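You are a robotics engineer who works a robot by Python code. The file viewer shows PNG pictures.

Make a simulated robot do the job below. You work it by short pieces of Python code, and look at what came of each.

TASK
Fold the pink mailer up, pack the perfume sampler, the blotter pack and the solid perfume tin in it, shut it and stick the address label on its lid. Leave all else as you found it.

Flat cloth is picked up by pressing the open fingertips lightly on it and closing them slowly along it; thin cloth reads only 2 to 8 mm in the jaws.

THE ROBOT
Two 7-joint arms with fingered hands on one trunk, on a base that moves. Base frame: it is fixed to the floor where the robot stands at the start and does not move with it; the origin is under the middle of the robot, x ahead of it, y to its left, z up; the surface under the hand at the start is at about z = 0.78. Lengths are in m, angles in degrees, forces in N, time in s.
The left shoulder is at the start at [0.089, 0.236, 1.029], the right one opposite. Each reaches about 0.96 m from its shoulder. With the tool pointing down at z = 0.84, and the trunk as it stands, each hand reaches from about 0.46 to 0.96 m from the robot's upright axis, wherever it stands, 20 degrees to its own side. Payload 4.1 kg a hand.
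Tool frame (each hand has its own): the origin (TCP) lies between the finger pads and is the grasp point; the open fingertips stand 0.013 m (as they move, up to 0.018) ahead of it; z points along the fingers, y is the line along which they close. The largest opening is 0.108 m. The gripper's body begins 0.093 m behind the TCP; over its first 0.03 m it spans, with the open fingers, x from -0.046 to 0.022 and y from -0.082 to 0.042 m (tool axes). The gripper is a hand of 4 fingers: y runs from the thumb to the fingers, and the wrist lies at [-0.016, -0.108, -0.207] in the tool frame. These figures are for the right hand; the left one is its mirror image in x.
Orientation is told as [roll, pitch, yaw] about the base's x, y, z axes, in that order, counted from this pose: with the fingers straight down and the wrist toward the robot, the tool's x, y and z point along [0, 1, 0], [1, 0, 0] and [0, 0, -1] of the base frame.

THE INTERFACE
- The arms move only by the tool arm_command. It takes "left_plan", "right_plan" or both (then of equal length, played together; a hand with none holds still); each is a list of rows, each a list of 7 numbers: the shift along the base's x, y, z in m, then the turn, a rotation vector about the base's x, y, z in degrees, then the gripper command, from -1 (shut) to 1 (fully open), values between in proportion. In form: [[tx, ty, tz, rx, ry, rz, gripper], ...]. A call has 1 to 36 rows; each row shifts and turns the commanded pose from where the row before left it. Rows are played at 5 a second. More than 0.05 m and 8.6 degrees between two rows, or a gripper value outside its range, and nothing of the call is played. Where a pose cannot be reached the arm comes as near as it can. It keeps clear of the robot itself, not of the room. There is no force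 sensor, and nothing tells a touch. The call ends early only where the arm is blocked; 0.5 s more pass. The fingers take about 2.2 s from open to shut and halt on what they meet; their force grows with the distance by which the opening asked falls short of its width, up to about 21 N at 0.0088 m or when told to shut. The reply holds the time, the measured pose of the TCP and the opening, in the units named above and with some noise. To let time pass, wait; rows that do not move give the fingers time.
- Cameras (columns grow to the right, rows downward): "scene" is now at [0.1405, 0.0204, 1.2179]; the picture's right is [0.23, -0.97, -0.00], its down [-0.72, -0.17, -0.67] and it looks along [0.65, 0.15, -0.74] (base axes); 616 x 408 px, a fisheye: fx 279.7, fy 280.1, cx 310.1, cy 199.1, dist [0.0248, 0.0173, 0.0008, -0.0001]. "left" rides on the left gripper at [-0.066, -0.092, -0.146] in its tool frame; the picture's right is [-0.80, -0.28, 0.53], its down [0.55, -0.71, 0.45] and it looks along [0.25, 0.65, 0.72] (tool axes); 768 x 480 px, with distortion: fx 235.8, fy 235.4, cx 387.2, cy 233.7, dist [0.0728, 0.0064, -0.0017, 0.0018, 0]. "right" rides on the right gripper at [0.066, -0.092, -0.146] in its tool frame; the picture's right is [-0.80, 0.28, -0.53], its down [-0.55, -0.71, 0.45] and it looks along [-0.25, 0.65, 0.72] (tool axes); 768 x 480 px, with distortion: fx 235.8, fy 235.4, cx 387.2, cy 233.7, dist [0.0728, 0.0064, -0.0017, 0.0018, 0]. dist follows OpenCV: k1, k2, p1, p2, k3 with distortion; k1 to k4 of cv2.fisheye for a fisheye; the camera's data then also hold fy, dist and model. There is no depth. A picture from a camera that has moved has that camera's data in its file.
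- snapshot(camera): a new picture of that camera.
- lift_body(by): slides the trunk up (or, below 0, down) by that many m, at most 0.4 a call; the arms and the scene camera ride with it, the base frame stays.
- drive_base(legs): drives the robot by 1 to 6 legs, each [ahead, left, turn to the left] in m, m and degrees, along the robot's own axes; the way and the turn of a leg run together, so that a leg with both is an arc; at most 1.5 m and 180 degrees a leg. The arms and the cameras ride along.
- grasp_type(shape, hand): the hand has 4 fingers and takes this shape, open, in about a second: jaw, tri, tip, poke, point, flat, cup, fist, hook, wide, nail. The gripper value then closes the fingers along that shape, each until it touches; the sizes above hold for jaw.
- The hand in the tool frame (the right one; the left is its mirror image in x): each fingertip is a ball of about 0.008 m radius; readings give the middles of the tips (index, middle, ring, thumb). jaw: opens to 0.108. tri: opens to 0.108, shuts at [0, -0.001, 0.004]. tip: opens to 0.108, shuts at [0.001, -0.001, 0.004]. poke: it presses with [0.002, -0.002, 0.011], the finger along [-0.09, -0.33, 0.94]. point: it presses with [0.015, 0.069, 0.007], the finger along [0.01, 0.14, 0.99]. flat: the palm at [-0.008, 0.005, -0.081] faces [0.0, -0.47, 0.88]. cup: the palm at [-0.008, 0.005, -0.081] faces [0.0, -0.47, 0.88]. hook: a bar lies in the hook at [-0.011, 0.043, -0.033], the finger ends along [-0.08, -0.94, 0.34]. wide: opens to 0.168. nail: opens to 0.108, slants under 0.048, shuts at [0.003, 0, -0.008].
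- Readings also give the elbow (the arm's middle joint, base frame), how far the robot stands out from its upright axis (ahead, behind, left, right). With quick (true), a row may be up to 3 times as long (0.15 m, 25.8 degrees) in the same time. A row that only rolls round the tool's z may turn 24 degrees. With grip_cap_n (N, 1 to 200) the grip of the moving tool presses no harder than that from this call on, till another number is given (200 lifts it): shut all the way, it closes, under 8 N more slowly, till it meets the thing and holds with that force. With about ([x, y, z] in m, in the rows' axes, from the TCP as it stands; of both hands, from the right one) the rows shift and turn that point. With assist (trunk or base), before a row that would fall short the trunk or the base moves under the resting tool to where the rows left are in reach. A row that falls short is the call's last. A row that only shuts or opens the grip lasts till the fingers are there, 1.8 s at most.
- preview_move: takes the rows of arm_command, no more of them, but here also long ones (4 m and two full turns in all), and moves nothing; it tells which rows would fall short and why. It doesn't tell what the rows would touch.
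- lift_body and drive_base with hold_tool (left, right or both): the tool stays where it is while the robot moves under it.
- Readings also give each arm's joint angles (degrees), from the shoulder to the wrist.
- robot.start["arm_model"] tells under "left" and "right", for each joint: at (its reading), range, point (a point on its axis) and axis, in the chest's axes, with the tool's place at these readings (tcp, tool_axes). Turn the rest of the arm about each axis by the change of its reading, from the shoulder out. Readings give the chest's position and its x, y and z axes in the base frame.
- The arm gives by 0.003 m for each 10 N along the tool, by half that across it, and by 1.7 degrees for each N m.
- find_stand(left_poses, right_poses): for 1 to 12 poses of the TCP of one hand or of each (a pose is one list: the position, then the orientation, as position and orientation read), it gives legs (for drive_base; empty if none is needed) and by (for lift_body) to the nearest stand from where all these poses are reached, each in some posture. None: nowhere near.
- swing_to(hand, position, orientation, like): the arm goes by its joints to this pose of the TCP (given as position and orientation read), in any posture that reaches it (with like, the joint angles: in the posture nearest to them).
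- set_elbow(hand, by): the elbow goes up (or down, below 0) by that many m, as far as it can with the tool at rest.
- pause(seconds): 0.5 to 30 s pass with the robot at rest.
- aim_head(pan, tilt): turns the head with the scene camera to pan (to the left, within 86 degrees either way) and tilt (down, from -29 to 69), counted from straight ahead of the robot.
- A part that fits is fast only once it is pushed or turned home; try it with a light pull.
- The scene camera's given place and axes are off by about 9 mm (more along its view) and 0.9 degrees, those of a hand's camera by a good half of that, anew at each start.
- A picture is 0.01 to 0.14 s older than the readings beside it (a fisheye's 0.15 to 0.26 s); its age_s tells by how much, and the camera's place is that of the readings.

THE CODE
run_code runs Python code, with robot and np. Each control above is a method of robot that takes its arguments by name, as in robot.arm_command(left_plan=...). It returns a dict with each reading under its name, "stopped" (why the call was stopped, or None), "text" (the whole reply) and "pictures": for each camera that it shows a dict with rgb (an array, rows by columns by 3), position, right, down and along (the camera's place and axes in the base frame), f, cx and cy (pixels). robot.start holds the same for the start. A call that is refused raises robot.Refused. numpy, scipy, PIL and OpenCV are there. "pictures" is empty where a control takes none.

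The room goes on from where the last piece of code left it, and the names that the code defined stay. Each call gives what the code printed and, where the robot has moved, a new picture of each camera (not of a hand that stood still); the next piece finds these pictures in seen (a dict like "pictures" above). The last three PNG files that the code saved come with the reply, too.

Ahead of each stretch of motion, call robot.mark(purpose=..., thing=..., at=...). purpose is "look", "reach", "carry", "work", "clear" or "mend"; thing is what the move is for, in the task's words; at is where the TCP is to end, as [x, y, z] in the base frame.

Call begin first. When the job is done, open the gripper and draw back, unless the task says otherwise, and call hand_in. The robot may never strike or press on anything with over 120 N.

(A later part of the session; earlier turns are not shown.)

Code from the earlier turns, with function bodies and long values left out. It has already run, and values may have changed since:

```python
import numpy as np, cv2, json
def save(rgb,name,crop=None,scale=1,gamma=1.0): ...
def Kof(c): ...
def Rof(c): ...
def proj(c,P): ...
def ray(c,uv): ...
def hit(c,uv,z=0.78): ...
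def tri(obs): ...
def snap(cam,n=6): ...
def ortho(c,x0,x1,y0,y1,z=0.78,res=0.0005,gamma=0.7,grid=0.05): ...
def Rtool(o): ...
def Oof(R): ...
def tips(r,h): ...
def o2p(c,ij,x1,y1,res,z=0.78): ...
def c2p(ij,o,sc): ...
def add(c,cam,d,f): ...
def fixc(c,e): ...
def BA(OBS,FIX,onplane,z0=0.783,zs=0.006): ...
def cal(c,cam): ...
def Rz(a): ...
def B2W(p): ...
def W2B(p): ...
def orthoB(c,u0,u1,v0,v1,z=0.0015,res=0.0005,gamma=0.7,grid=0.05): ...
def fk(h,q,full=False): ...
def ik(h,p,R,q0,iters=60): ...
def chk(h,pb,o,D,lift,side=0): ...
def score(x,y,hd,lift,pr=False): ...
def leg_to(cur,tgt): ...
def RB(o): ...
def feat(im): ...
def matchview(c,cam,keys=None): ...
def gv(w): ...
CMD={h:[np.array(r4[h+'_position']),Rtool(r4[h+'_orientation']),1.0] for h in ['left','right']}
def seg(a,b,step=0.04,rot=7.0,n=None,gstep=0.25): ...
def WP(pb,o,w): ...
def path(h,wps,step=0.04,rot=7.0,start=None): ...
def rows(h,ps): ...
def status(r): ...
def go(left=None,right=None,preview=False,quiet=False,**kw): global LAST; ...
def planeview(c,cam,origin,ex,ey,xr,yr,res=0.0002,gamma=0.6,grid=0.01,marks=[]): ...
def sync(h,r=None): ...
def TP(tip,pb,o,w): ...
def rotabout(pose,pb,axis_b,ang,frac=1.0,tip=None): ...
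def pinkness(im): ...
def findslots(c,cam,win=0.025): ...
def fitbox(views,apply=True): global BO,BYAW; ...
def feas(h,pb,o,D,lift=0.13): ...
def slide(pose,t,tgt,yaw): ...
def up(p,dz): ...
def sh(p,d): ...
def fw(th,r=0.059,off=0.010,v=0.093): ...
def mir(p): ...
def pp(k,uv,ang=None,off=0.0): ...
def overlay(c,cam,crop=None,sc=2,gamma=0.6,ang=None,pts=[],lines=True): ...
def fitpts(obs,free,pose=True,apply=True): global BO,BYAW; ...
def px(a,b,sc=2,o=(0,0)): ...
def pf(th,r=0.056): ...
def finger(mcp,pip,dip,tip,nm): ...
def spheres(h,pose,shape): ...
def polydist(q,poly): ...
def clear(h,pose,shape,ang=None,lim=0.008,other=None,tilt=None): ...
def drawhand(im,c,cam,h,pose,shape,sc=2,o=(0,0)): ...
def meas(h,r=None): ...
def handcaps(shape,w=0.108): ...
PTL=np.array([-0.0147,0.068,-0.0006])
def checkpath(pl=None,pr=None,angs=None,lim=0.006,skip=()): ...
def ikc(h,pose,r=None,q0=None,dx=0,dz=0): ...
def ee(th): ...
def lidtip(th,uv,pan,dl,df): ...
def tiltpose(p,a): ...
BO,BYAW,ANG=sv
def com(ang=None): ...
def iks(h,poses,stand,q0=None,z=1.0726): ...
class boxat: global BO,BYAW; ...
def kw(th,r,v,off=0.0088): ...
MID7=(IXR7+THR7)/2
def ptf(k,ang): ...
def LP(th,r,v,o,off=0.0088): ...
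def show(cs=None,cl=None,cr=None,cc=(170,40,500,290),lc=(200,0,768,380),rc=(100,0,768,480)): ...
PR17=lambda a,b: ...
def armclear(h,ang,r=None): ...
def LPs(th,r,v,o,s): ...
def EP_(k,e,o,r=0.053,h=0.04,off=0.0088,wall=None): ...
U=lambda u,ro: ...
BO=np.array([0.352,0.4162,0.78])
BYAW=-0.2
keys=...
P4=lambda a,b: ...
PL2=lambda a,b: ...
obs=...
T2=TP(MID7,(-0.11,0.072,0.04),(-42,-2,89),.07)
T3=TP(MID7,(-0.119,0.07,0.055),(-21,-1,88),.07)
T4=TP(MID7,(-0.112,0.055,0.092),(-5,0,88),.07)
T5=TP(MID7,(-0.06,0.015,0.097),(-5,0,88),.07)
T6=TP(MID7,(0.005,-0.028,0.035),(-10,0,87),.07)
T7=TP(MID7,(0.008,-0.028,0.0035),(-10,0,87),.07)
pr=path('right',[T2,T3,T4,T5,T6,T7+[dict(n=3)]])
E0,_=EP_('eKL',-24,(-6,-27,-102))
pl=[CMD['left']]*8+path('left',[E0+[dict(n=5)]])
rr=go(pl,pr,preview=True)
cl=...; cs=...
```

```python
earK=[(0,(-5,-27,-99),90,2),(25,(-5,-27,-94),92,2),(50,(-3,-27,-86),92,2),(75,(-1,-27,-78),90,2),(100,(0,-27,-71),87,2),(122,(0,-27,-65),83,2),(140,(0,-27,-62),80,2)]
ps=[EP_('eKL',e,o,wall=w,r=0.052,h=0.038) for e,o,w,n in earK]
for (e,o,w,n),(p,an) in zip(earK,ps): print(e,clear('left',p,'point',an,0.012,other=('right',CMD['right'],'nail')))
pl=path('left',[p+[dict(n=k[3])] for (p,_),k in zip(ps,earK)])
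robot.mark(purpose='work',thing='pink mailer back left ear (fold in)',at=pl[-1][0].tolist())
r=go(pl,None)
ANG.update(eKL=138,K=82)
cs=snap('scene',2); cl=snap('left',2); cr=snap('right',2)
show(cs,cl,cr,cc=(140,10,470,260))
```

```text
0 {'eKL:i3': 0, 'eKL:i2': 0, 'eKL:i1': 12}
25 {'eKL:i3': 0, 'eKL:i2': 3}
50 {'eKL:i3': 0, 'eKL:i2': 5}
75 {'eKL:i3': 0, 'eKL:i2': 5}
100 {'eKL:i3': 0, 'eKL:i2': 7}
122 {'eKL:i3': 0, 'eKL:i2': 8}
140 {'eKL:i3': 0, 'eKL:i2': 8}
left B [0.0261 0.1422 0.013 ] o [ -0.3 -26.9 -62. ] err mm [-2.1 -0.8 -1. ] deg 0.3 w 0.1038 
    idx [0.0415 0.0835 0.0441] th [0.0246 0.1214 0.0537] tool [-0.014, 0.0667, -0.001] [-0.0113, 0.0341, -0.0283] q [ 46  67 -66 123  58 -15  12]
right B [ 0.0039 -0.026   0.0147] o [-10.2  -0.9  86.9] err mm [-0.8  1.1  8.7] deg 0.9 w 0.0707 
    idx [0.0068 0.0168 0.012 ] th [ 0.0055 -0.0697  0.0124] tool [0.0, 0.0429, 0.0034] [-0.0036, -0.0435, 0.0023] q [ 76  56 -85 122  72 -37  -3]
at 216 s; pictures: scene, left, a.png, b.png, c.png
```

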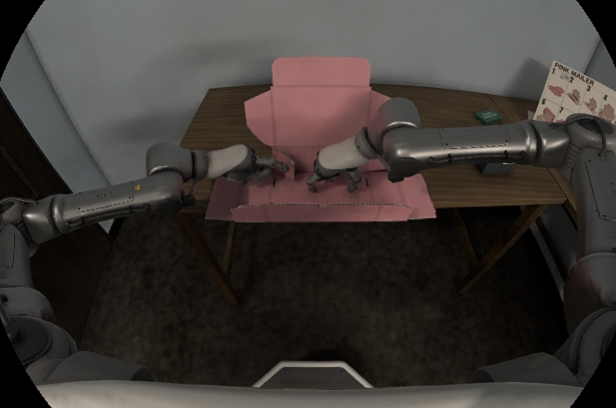

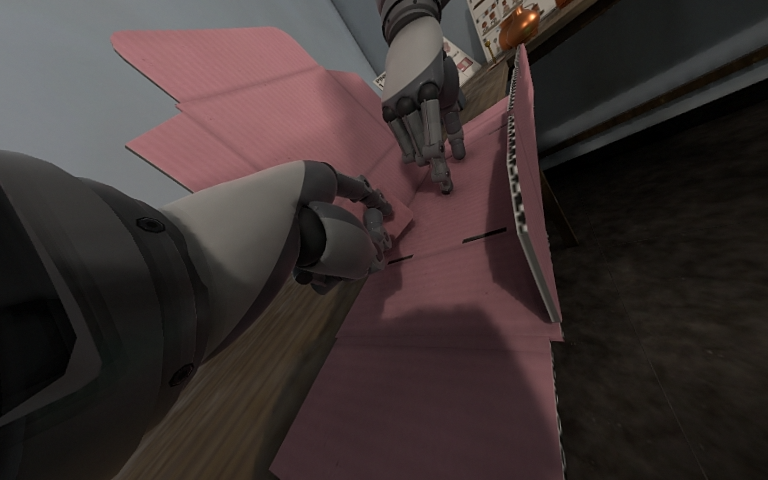

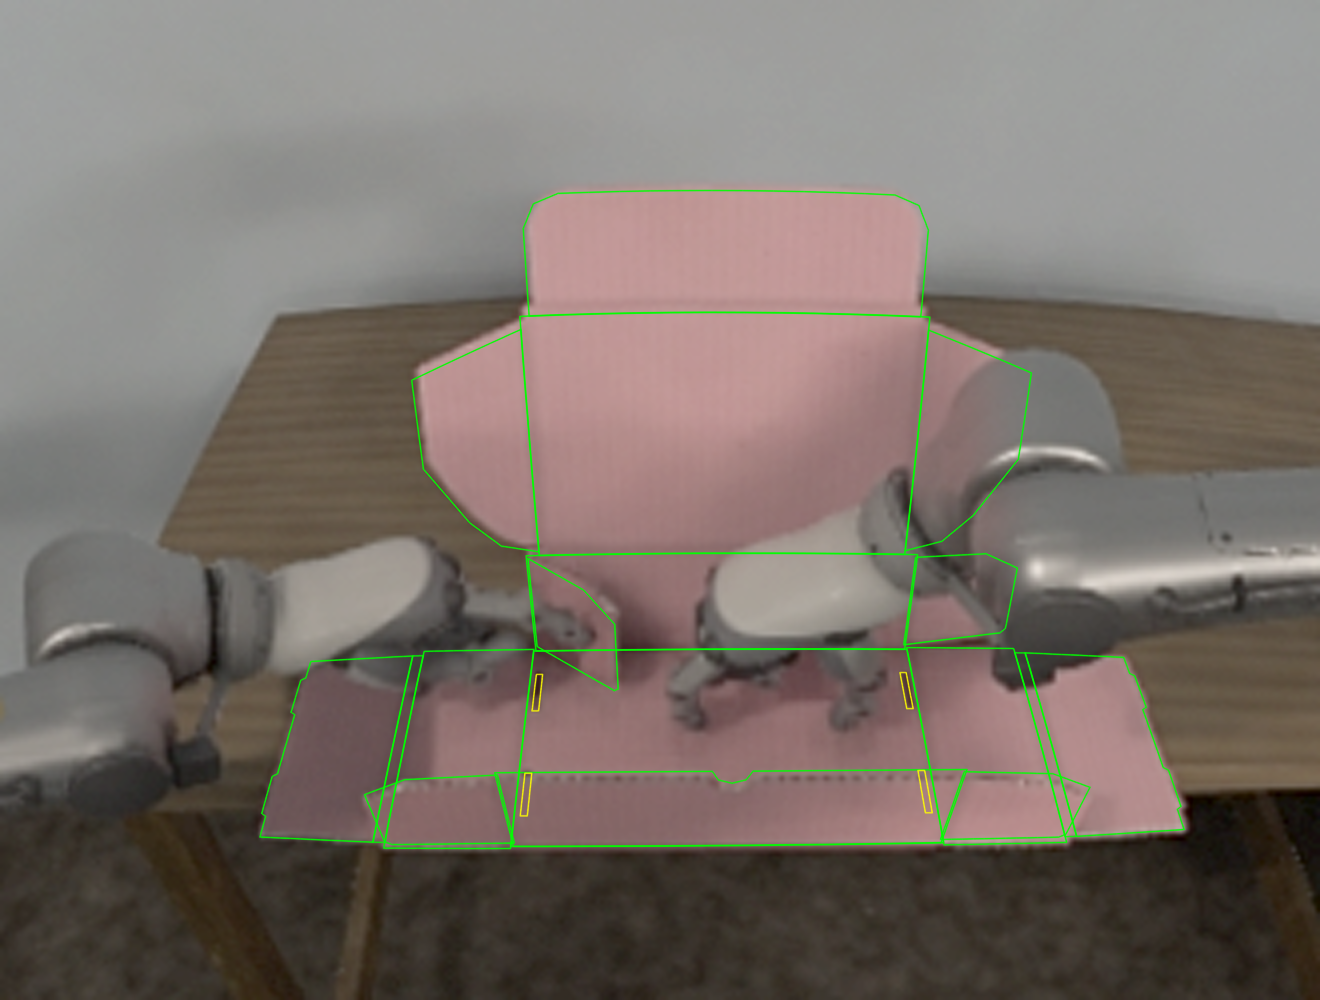

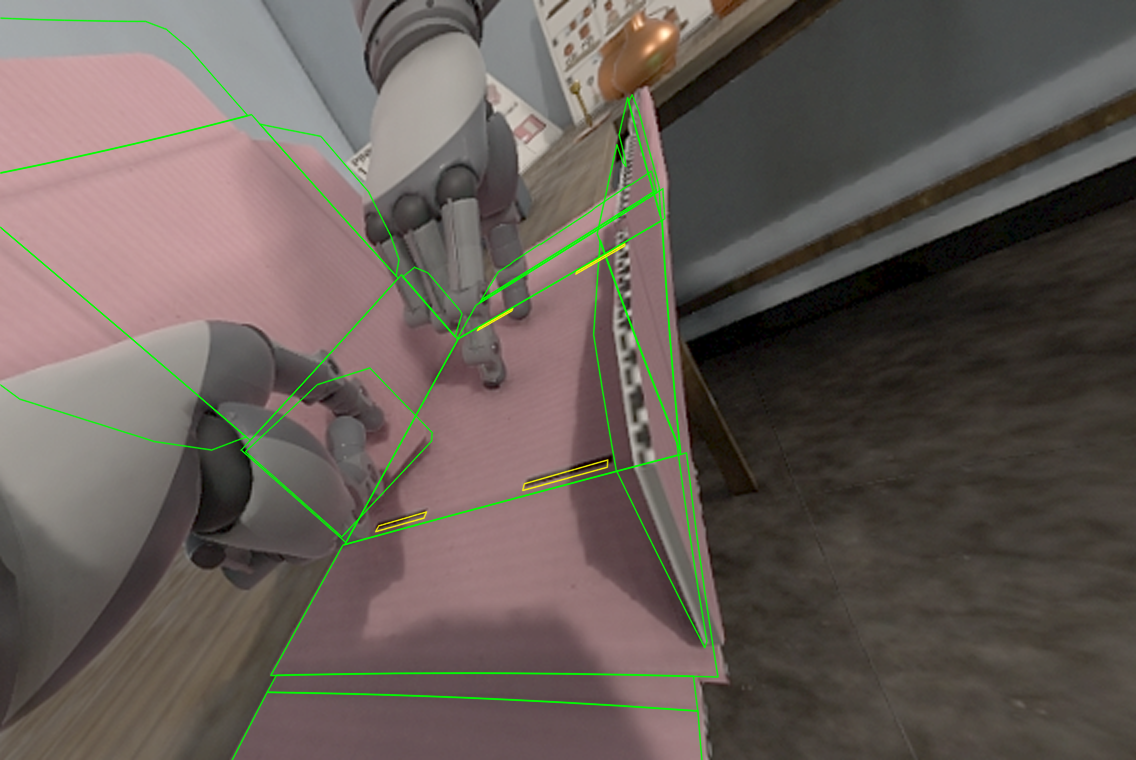

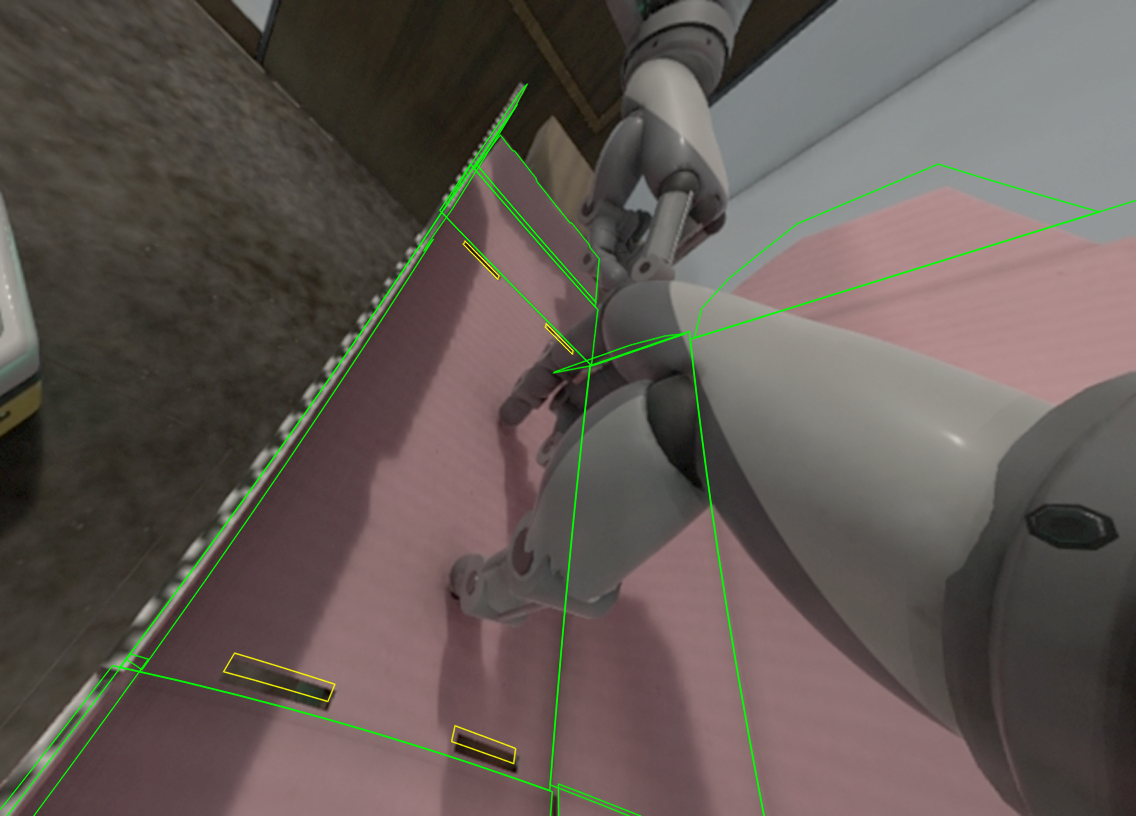

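```python
rel=[(118,(0,-28,-65),84,1),(95,(0,-29,-68),86,1),(72,(0,-30,-71),86,1),(55,(0,-30,-73),86,1)]
ps=[EP_('eKL',e,o,wall=w,r=0.052,h=0.04) for e,o,w,n in rel]
pl=path('left',[p+[dict(n=k[3])] for (p,_),k in zip(ps,rel)])
robot.mark(purpose='clear',thing='pink mailer back left ear',at=pl[-1][0].tolist())
r=go(pl,None)
ANG.update(eKL=80,K=85,F=83)
cs=snap('scene',2); cl=snap('left',2); cr=snap('right',2)
show(cs,cl,None,cc=(140,10,470,260))
```

```text
left B [0.0393 0.2138 0.009 ] o [ -0.2 -29.7 -72.9] err mm [ 0.6 -0.5 -0. ] deg 0.3 w 0.1038 
    idx [0.0429 0.1548 0.043 ] th [0.0332 0.1956 0.0505] tool [-0.014, 0.0667, -0.001] [-0.0113, 0.0341, -0.0283] q [  87   71 -127  108   48   32   26]
right B [ 0.0038 -0.0254  0.0145] o [-10.2  -0.8  87. ] err mm [-0.9  1.7  8.5] deg 0.8 w 0.0706 
    idx [0.0072 0.017  0.011 ] th [ 0.0071 -0.0687  0.0127] tool [-0.0005, 0.0425, 0.0042] [-0.0052, -0.0431, 0.0022] q [ 76  56 -85 122  73 -37  -3]
at 217 s; pictures: scene, left, a.png, b.png
```

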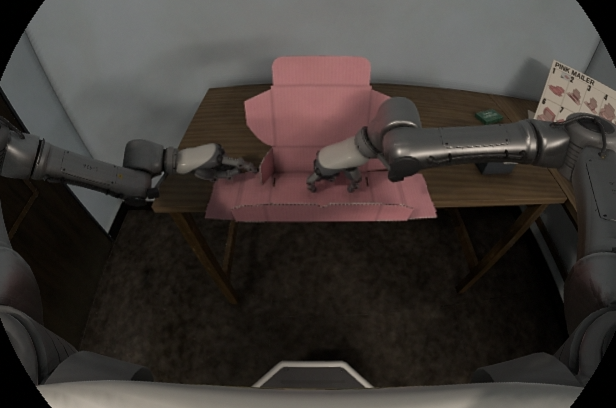

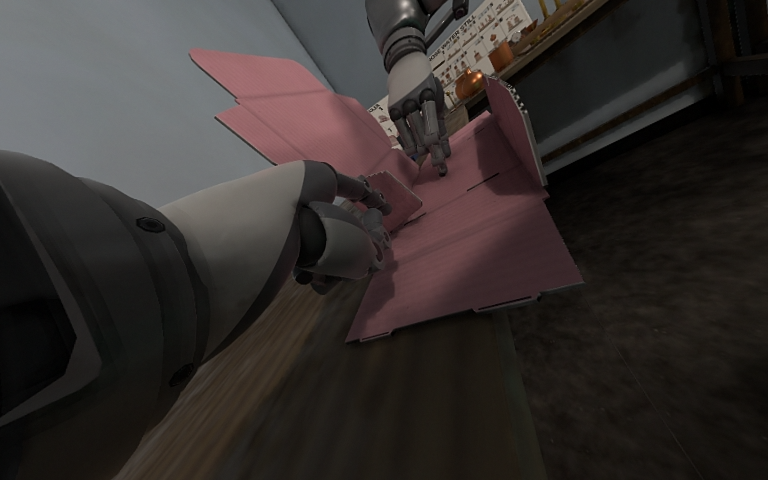

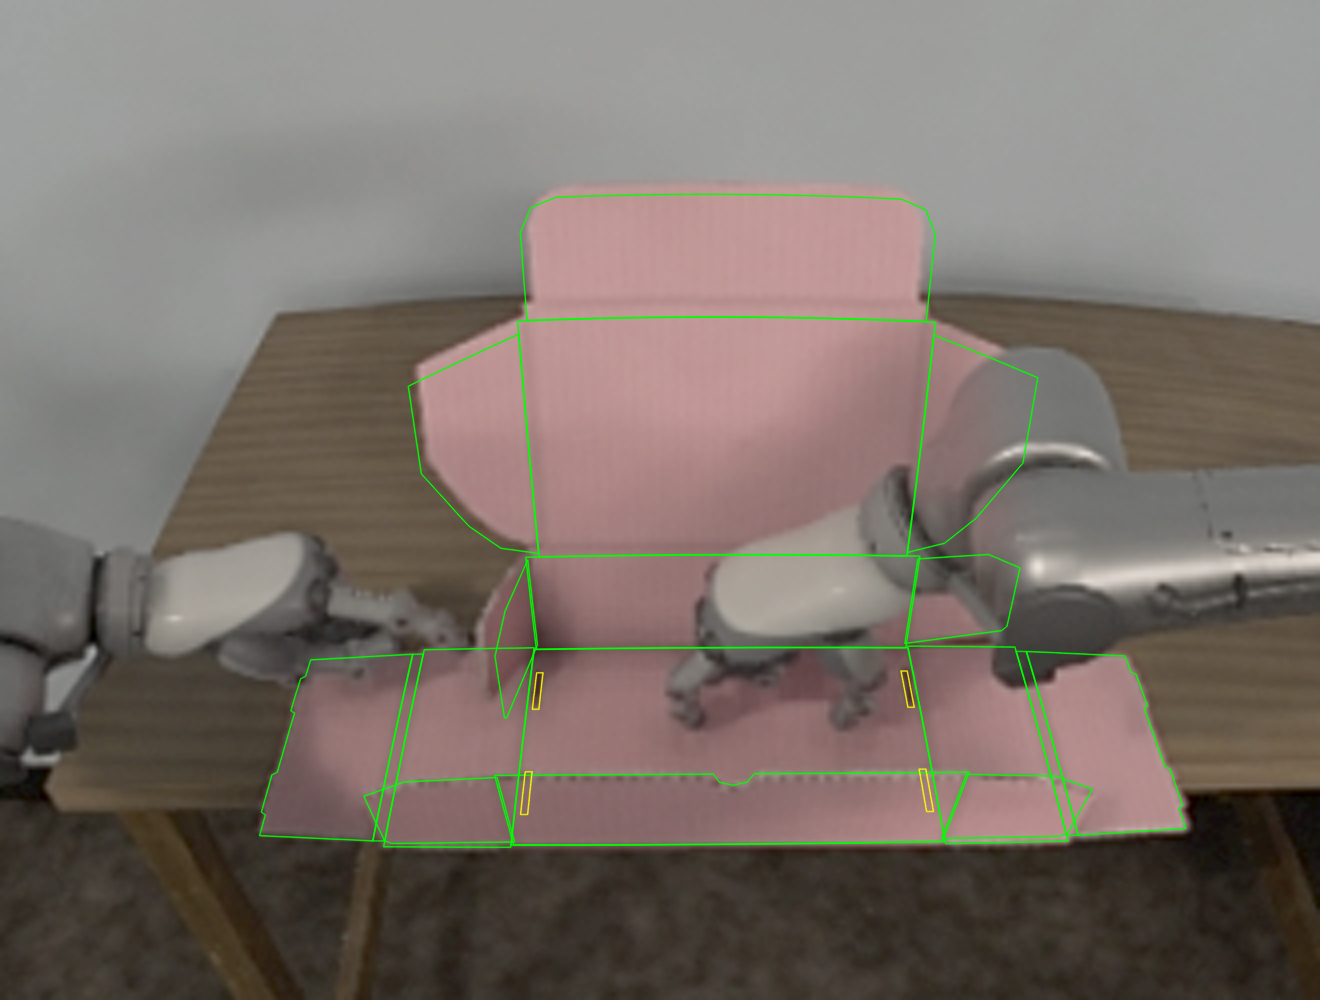

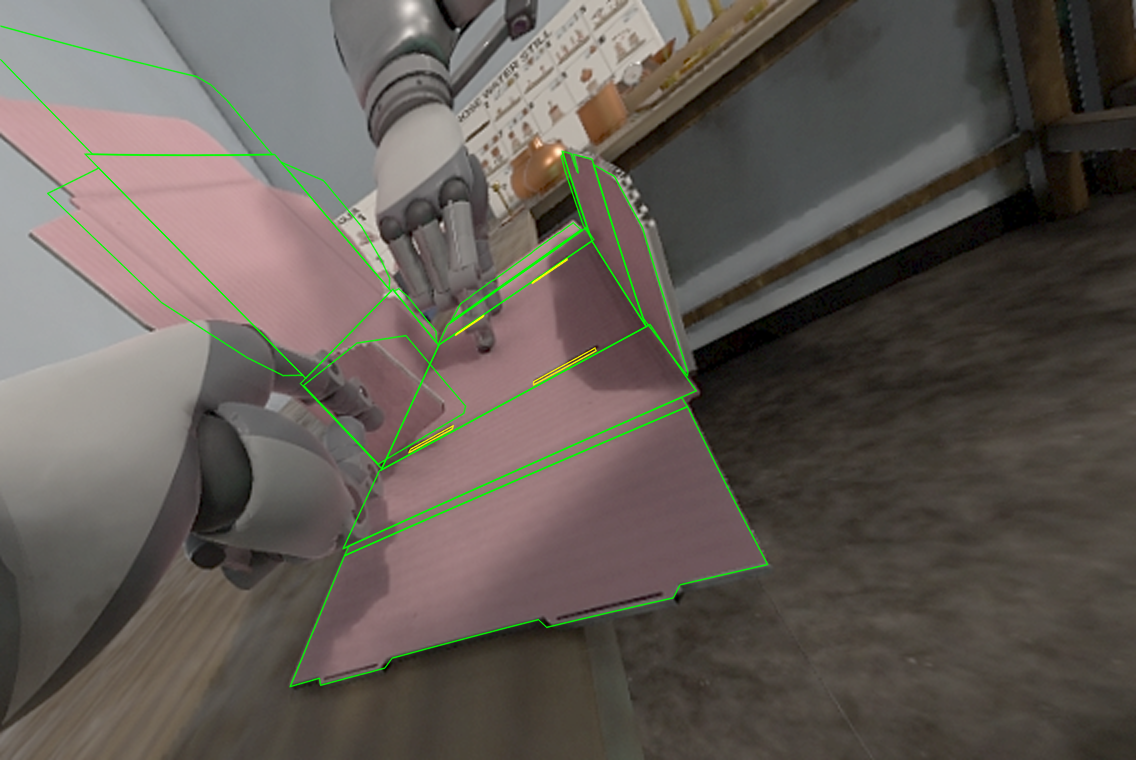

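```python
obs=[(cs,'scene','fL',(0.267,0.1715),P4(417,368)),(cs,'scene','lid',(0.2965,0.11),P4(525,306)),(cs,'scene','lid',(0.2965,-0.11),P4(926,306)),(cs,'scene','eKL',(0.0815,0.188),P4(491,698)),
(cl,'left','base',(-0.04,0.114),PL2(565,366)),(cl,'left','base',(0.04,0.114),PL2(431,438)),(cl,'left','eKL',(0.13,0.1895),PL2(386,341)),(cl,'left','eKL',(0.0815,0.188),PL2(445,408)),(cl,'left','fL',(0.267,0.1715),PL2(30,234)),(cl,'left','lid',(0.2965,0.11),PL2(70,203)),(cl,'left','iL',(0.071,0.2675),PL2(291,686)),(cl,'left','iL',(-0.071,0.2675),PL2(767,565))]
fitpts(obs,['K','eKL','fL','lid'],pose=False)
print(r['left_elbow'])
earK=[(75,(0,-29,-73),79,.034,1),(100,(3,-28,-73),82,.026,2),(125,(6,-26,-72),83,.021,2),(145,(10,-24,-71),82,.019,2),(160,(12,-23,-70),81,.018,2)]
ps=[EP_('eKL',e,o,wall=w,r=0.057,h=h) for e,o,w,h,n in earK]
for k,(p,an) in zip(earK,ps): print(k[0],clear('left',p,'point',an,0.012,other=('right',CMD['right'],'nail')))
pl=path('left',[p+[dict(n=k[4])] for (p,_),k in zip(ps,earK)])
go(pl,None,preview=True);
```

```text
shift mm [-0. -0.] turn -0.0 {'K': np.float64(79.3), 'eKL': np.float64(73.4), 'fL': np.float64(13.4), 'lid': np.float64(-4.2)} res [-0.1  0.  -0.3 -0.2 -0.3  0.1 -0.   2.1 -1.1  0.3 -0.4  0.5 -2.3 -0.6  2.6  0.6  0.4  0.2 -0.1 -0.1 -0.6  0.1  0.1 -0.5]
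[0.1386, 0.959, 1.1498]
75 {'eKL:i3': 0, 'eKL:i2': 5}
100 {'eKL:i3': 0, 'eKL:i2': 7}
125 {'eKL:i3': 0, 'eKL:i2': 8}
145 {'eKL:i3': 0, 'eKL:i2': 8}
160 {'eKL:i3': 0, 'eKL:i2': 8, 'K:r1': 12}
9 rows; every row is in reach
left fingertips at the last pose, as now bent (base frame): [[0.401, 0.48, 0.803], [0.382, 0.573, 0.834], [0.393, 0.584, 0.842], [0.385, 0.519, 0.817]]
at 217 s; pictures: scene
```

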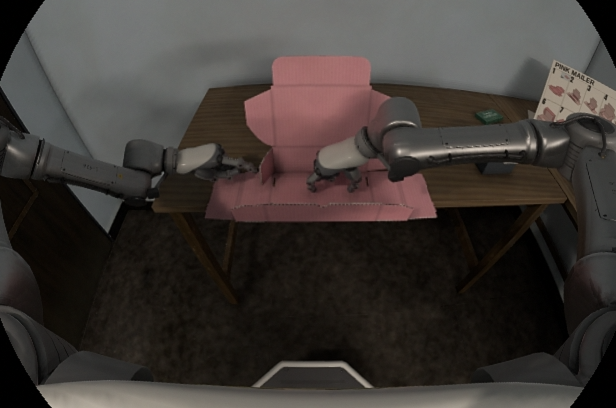

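```python
earK=[(78,(0,-29,-73),79,.036,1),(102,(3,-28,-73),82,.028,1),(125,(6,-26,-72),83,.023,1),(144,(10,-24,-71),82,.02,1),(156,(12,-23,-70),81,.019,2)]
ps=[EP_('eKL',e,o,wall=w,r=0.057,h=h) for e,o,w,h,n in earK]
pl=path('left',[p+[dict(n=k[4])] for (p,_),k in zip(ps,earK)]); pl+=[pl[-1]]*4
rel=[(135,(9,-25,-71),83,.019,1),(112,(6,-27,-72),85,.018,1),(92,(3,-28,-73),86,.018,1),(68,(0,-29,-74),86,.024,1)]
ps=[EP_('eKL',e,o,wall=w,r=0.057,h=h) for e,o,w,h,n in rel]
pl+=path('left',[p+[dict(n=k[4])] for (p,_),k in zip(ps,rel)],start=pl[-1])
robot.mark(purpose='work',thing='pink mailer back left ear (crease)',at=pl[-1][0].tolist())
r=go(pl,None)
ANG.update(eKL=87,K=82)
cs=snap('scene',2); cl=snap('left',2); cr=snap('right',2)
show(cs,cl,None,cc=(140,10,470,260))
```

```text
left B [ 0.0247  0.2063 -0.0044] o [  0.3 -28.7 -74.2] err mm [-1.8 -1.1  0.7] deg 0.4 w 0.0 
    idx [0.0271 0.1446 0.0279] th [0.0182 0.1875 0.0367] tool [-0.0146, 0.0682, 0.0004] [-0.0113, 0.0341, -0.0283] q [  88   70 -129  110   51   31   21]
right B [ 0.0041 -0.0256  0.0144] o [-10.2  -0.6  86.9] err mm [-0.6  1.5  8.4] deg 0.6 w 0.0699 
    idx [0.0075 0.0175 0.0119] th [ 0.0073 -0.069   0.0127] tool [-0.0005, 0.0432, 0.0031] [-0.0052, -0.0431, 0.0022] q [ 76  56 -85 122  73 -37  -3]
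at 221 s; pictures: scene, left, a.png, b.png
```

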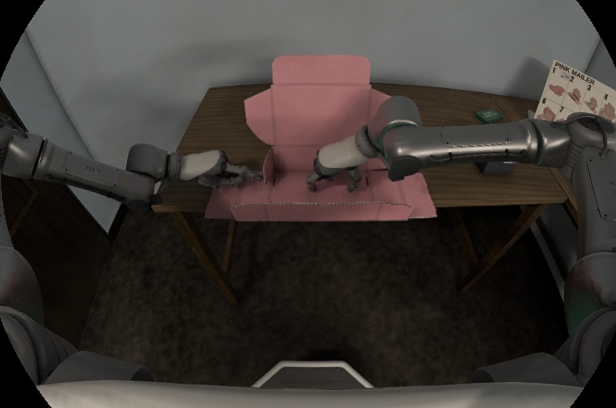

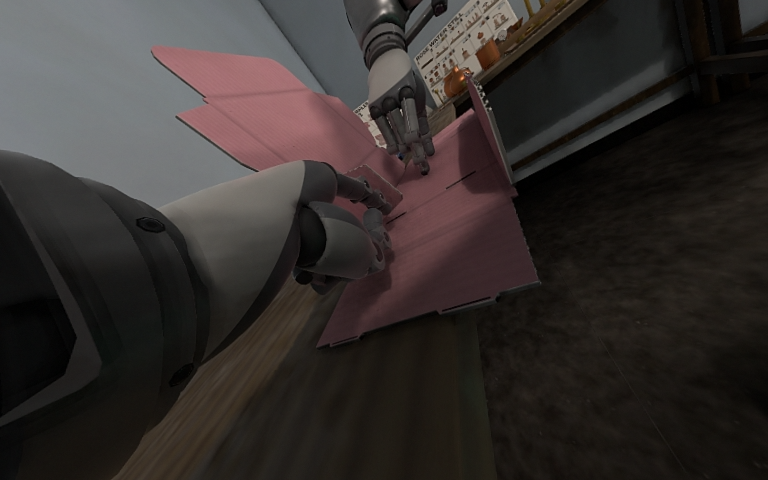

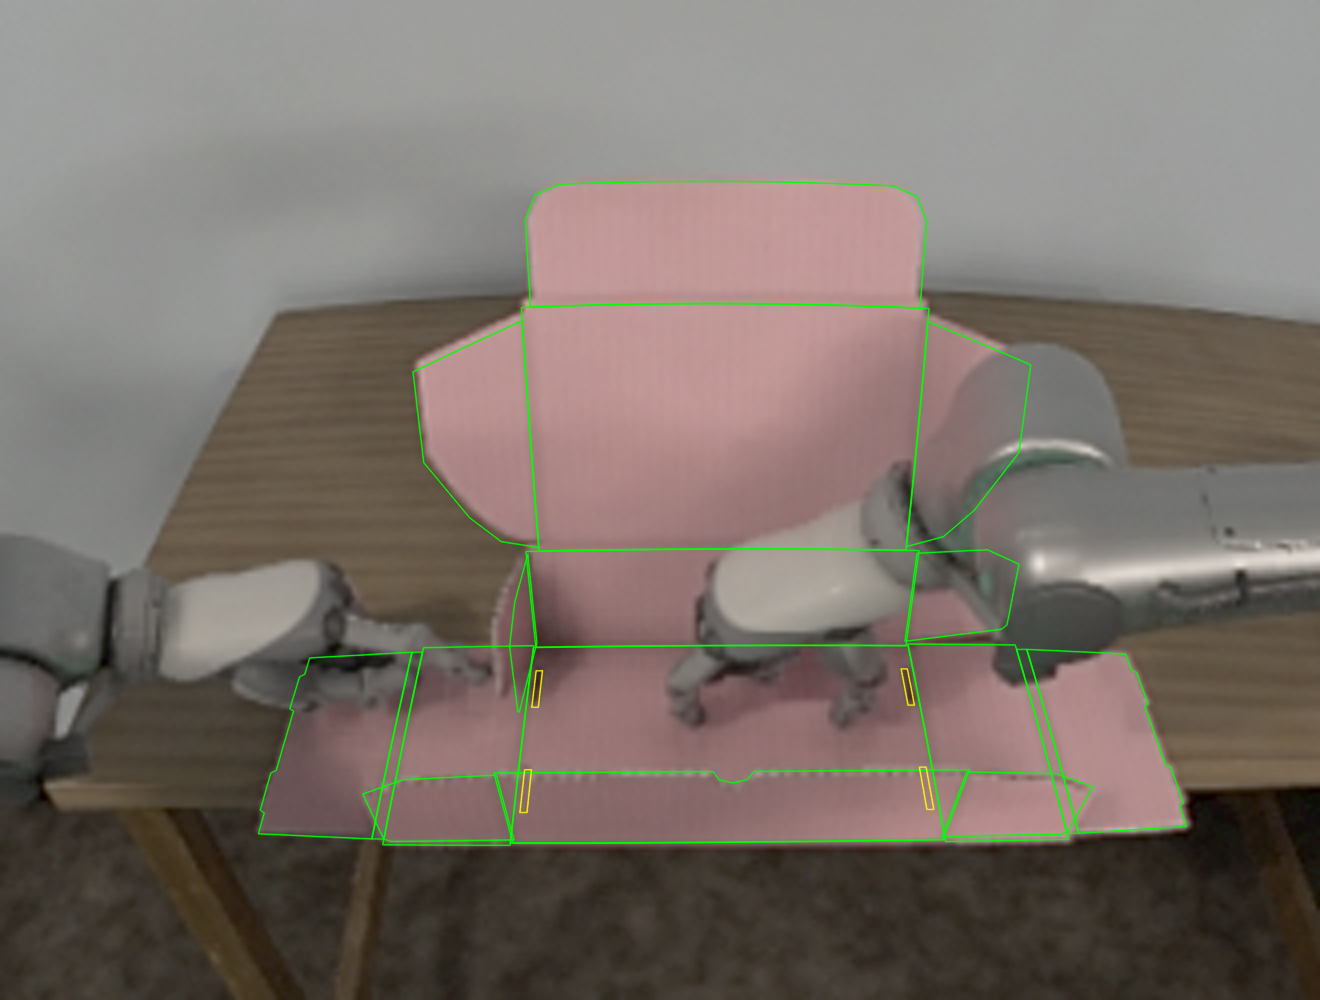

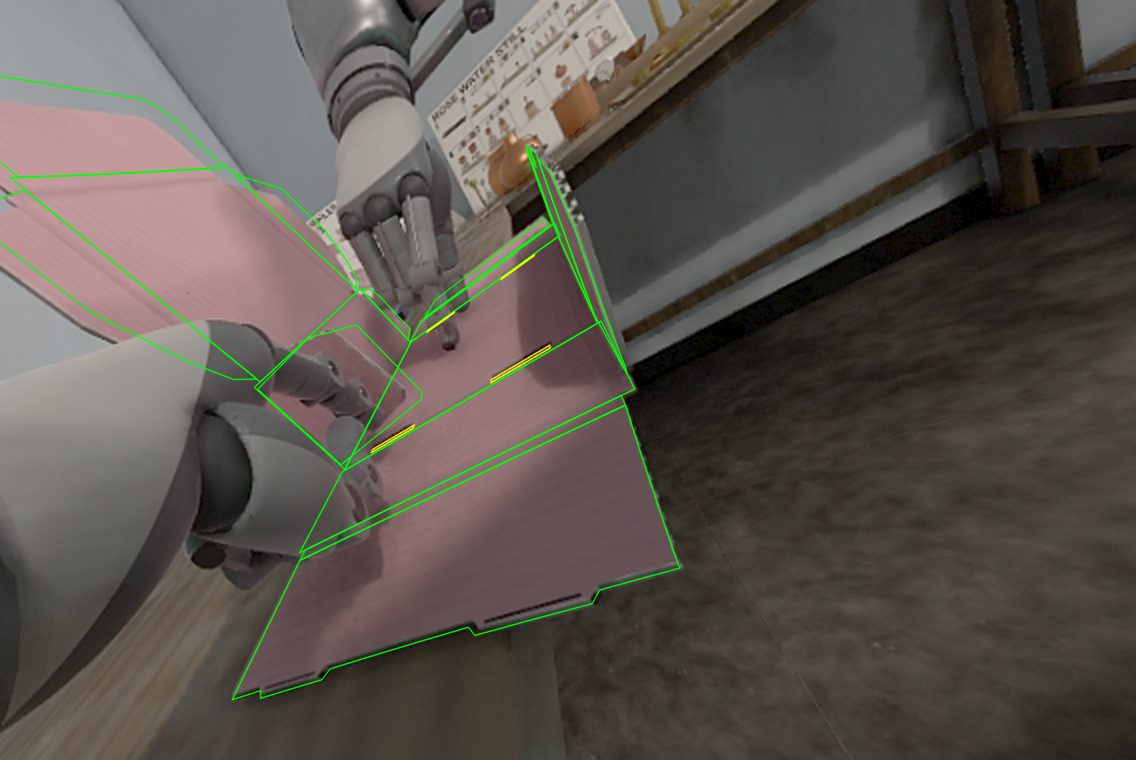

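```python
ANG.update(eKL=79,K=78,lid=-3,F=83)
earF=[(-14,(2,-31,-70),83,.03,2),(15,(2,-31,-72),90,.03,2),(45,(1,-30,-75),92,.028,2),(75,(0,-29,-78),90,.026,2),(102,(-1,-28,-80),86,.023,1),(125,(-2,-27,-82),83,.021,1),(145,(-3,-26,-84),81,.02,1),(160,(-4,-25,-85),80,.019,2)]
ps=[EP_('eFL',e,o,wall=w,r=0.056,h=h) for e,o,w,h,n in earF]
W1=TP(PTL,(-0.04,0.207,0.035),(1,-30,-72),.108); W2=TP(PTL,(-0.098,0.21,0.035),(2,-31,-70),.108)
pl0=path('left',[W1,W2]); checkpath(pl0+[ps[0][0]],None,lim=0.008,skip=('base:i3','base:t2','TABLE:i3','TABLE:t2','base:i2'))
for k,(p,an) in zip(earF,ps): print(k[0],clear('left',p,'point',an,0.012,other=('right',CMD['right'],'nail')))
pl=pl0+path('left',[p+[dict(n=k[4])] for (p,_),k in zip(ps,earF)],start=pl0[-1]); pl+=[pl[-1]]*6
rel=[(135,(-3,-26,-83),83,.02,1),(112,(-2,-27,-81),85,.02,1),(90,(-1,-28,-79),85,.02,1),(66,(0,-29,-77),85,.026,1)]
pl+=path('left',[EP_('eFL',e,o,wall=w,r=0.056,h=h)[0]+[dict(n=n)] for e,o,w,h,n in rel],start=pl[-1])
go(pl,None,preview=True);
```

```text
0 L {} R {'TABLE:i2': 7}
1 L {} R {'TABLE:i2': 7}
2 L {} R {'TABLE:i2': 7}
3 L {} R {'TABLE:i2': 7}
4 L {} R {'TABLE:i2': 7}
5 L {} R {'TABLE:i2': 7}
-14 {'eFL:i3': 0, 'eFL:i2': 1, 'eFL:i1': 6}
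15 {'eFL:i3': 0, 'eFL:i2': 5}
45 {'eFL:i3': 0, 'eFL:i2': 7, 'iL:m2': 11, 'iL:t0': 11}
75 {'eFL:i3': 0, 'eFL:i2': 7, 'iL:m2': 11}
102 {'eFL:i3': 0, 'eFL:i2': 6}
125 {'eFL:i3': 0, 'eFL:i2': 5, 'eKL:r1': 9, 'eKL:r2': 11, 'eKL:m1': 11}
145 {'eFL:i3': 0, 'eKL:r1': 2, 'eFL:i2': 4, 'eKL:r2': 4}
160 {'eFL:i3': 0, 'eFL:i2': 3, 'eFL:i1': 11, 'oL:m2': 12}
28 rows; every row is in reach
left fingertips at the last pose, as now bent (base frame): [[0.318, 0.562, 0.811], [0.323, 0.661, 0.828], [0.338, 0.669, 0.833], [0.313, 0.605, 0.82]]
at 221 s; pictures: scene
```

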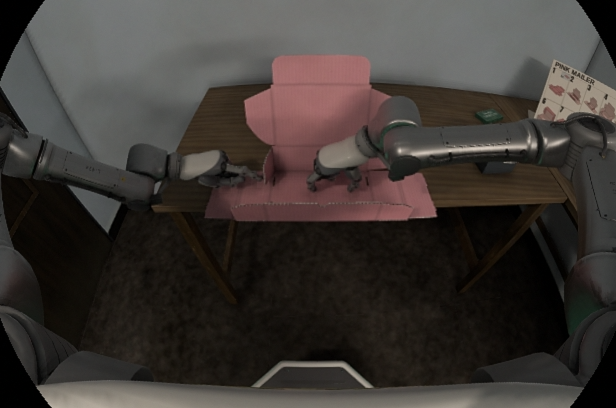

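```python
earF[-3:]=[(125,(-2,-27,-79),83,.021,1),(145,(-4,-26,-80),81,.02,1),(160,(-6,-25,-81),80,.019,2)]; earF[4]=(102,(-1,-28,-78),86,.023,1); earF[3]=(75,(0,-29,-76),90,.026,2)
ps=[EP_('eFL',e,o,wall=w,r=0.056,h=h) for e,o,w,h,n in earF]
pl=pl0+path('left',[p+[dict(n=k[4])] for (p,_),k in zip(ps,earF)],start=pl0[-1]); pl+=[pl[-1]]*6
rel=[(135,(-3,-26,-79),83,.02,1),(112,(-2,-27,-78),85,.02,1),(90,(-1,-28,-77),85,.02,1),(66,(0,-29,-76),85,.026,1)]
pl+=path('left',[EP_('eFL',e,o,wall=w,r=0.056,h=h)[0]+[dict(n=n)] for e,o,w,h,n in rel],start=pl[-1])
robot.mark(purpose='work',thing='pink mailer front left ear (fold in)',at=pl[-1][0].tolist())
r=go(pl,None)
ANG.update(eFL=82,F=80)
cs=snap('scene',2); cl=snap('left',2); cr=snap('right',2)
show(cs,cl,cr,cc=(140,10,470,260)); print(r['left_elbow'])
```

```text
left B [-0.0343  0.2078 -0.0024] o [ -0.1 -29.1 -76. ] err mm [-2.9 -1.   0. ] deg 0.1 w 0.1036 
    idx [-0.0345  0.1476  0.0301] th [-0.0413  0.1895  0.0389] tool [-0.0148, 0.0668, 0.0] [-0.0113, 0.0341, -0.0283] q [  82   77 -124  119   44   26   21]
right B [ 0.0046 -0.0257  0.0147] o [-10.2  -0.6  86.7] err mm [-0.1  1.4  8.7] deg 0.7 w 0.0704 
    idx [0.0073 0.0158 0.0113] th [ 0.0077 -0.0691  0.013 ] tool [0.0004, 0.0416, 0.0038] [-0.0052, -0.0431, 0.0022] q [ 76  56 -85 122  72 -37  -3]
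[0.104, 0.986, 1.1371]
at 227 s; pictures: scene, left, a.png, b.png, c.png
```

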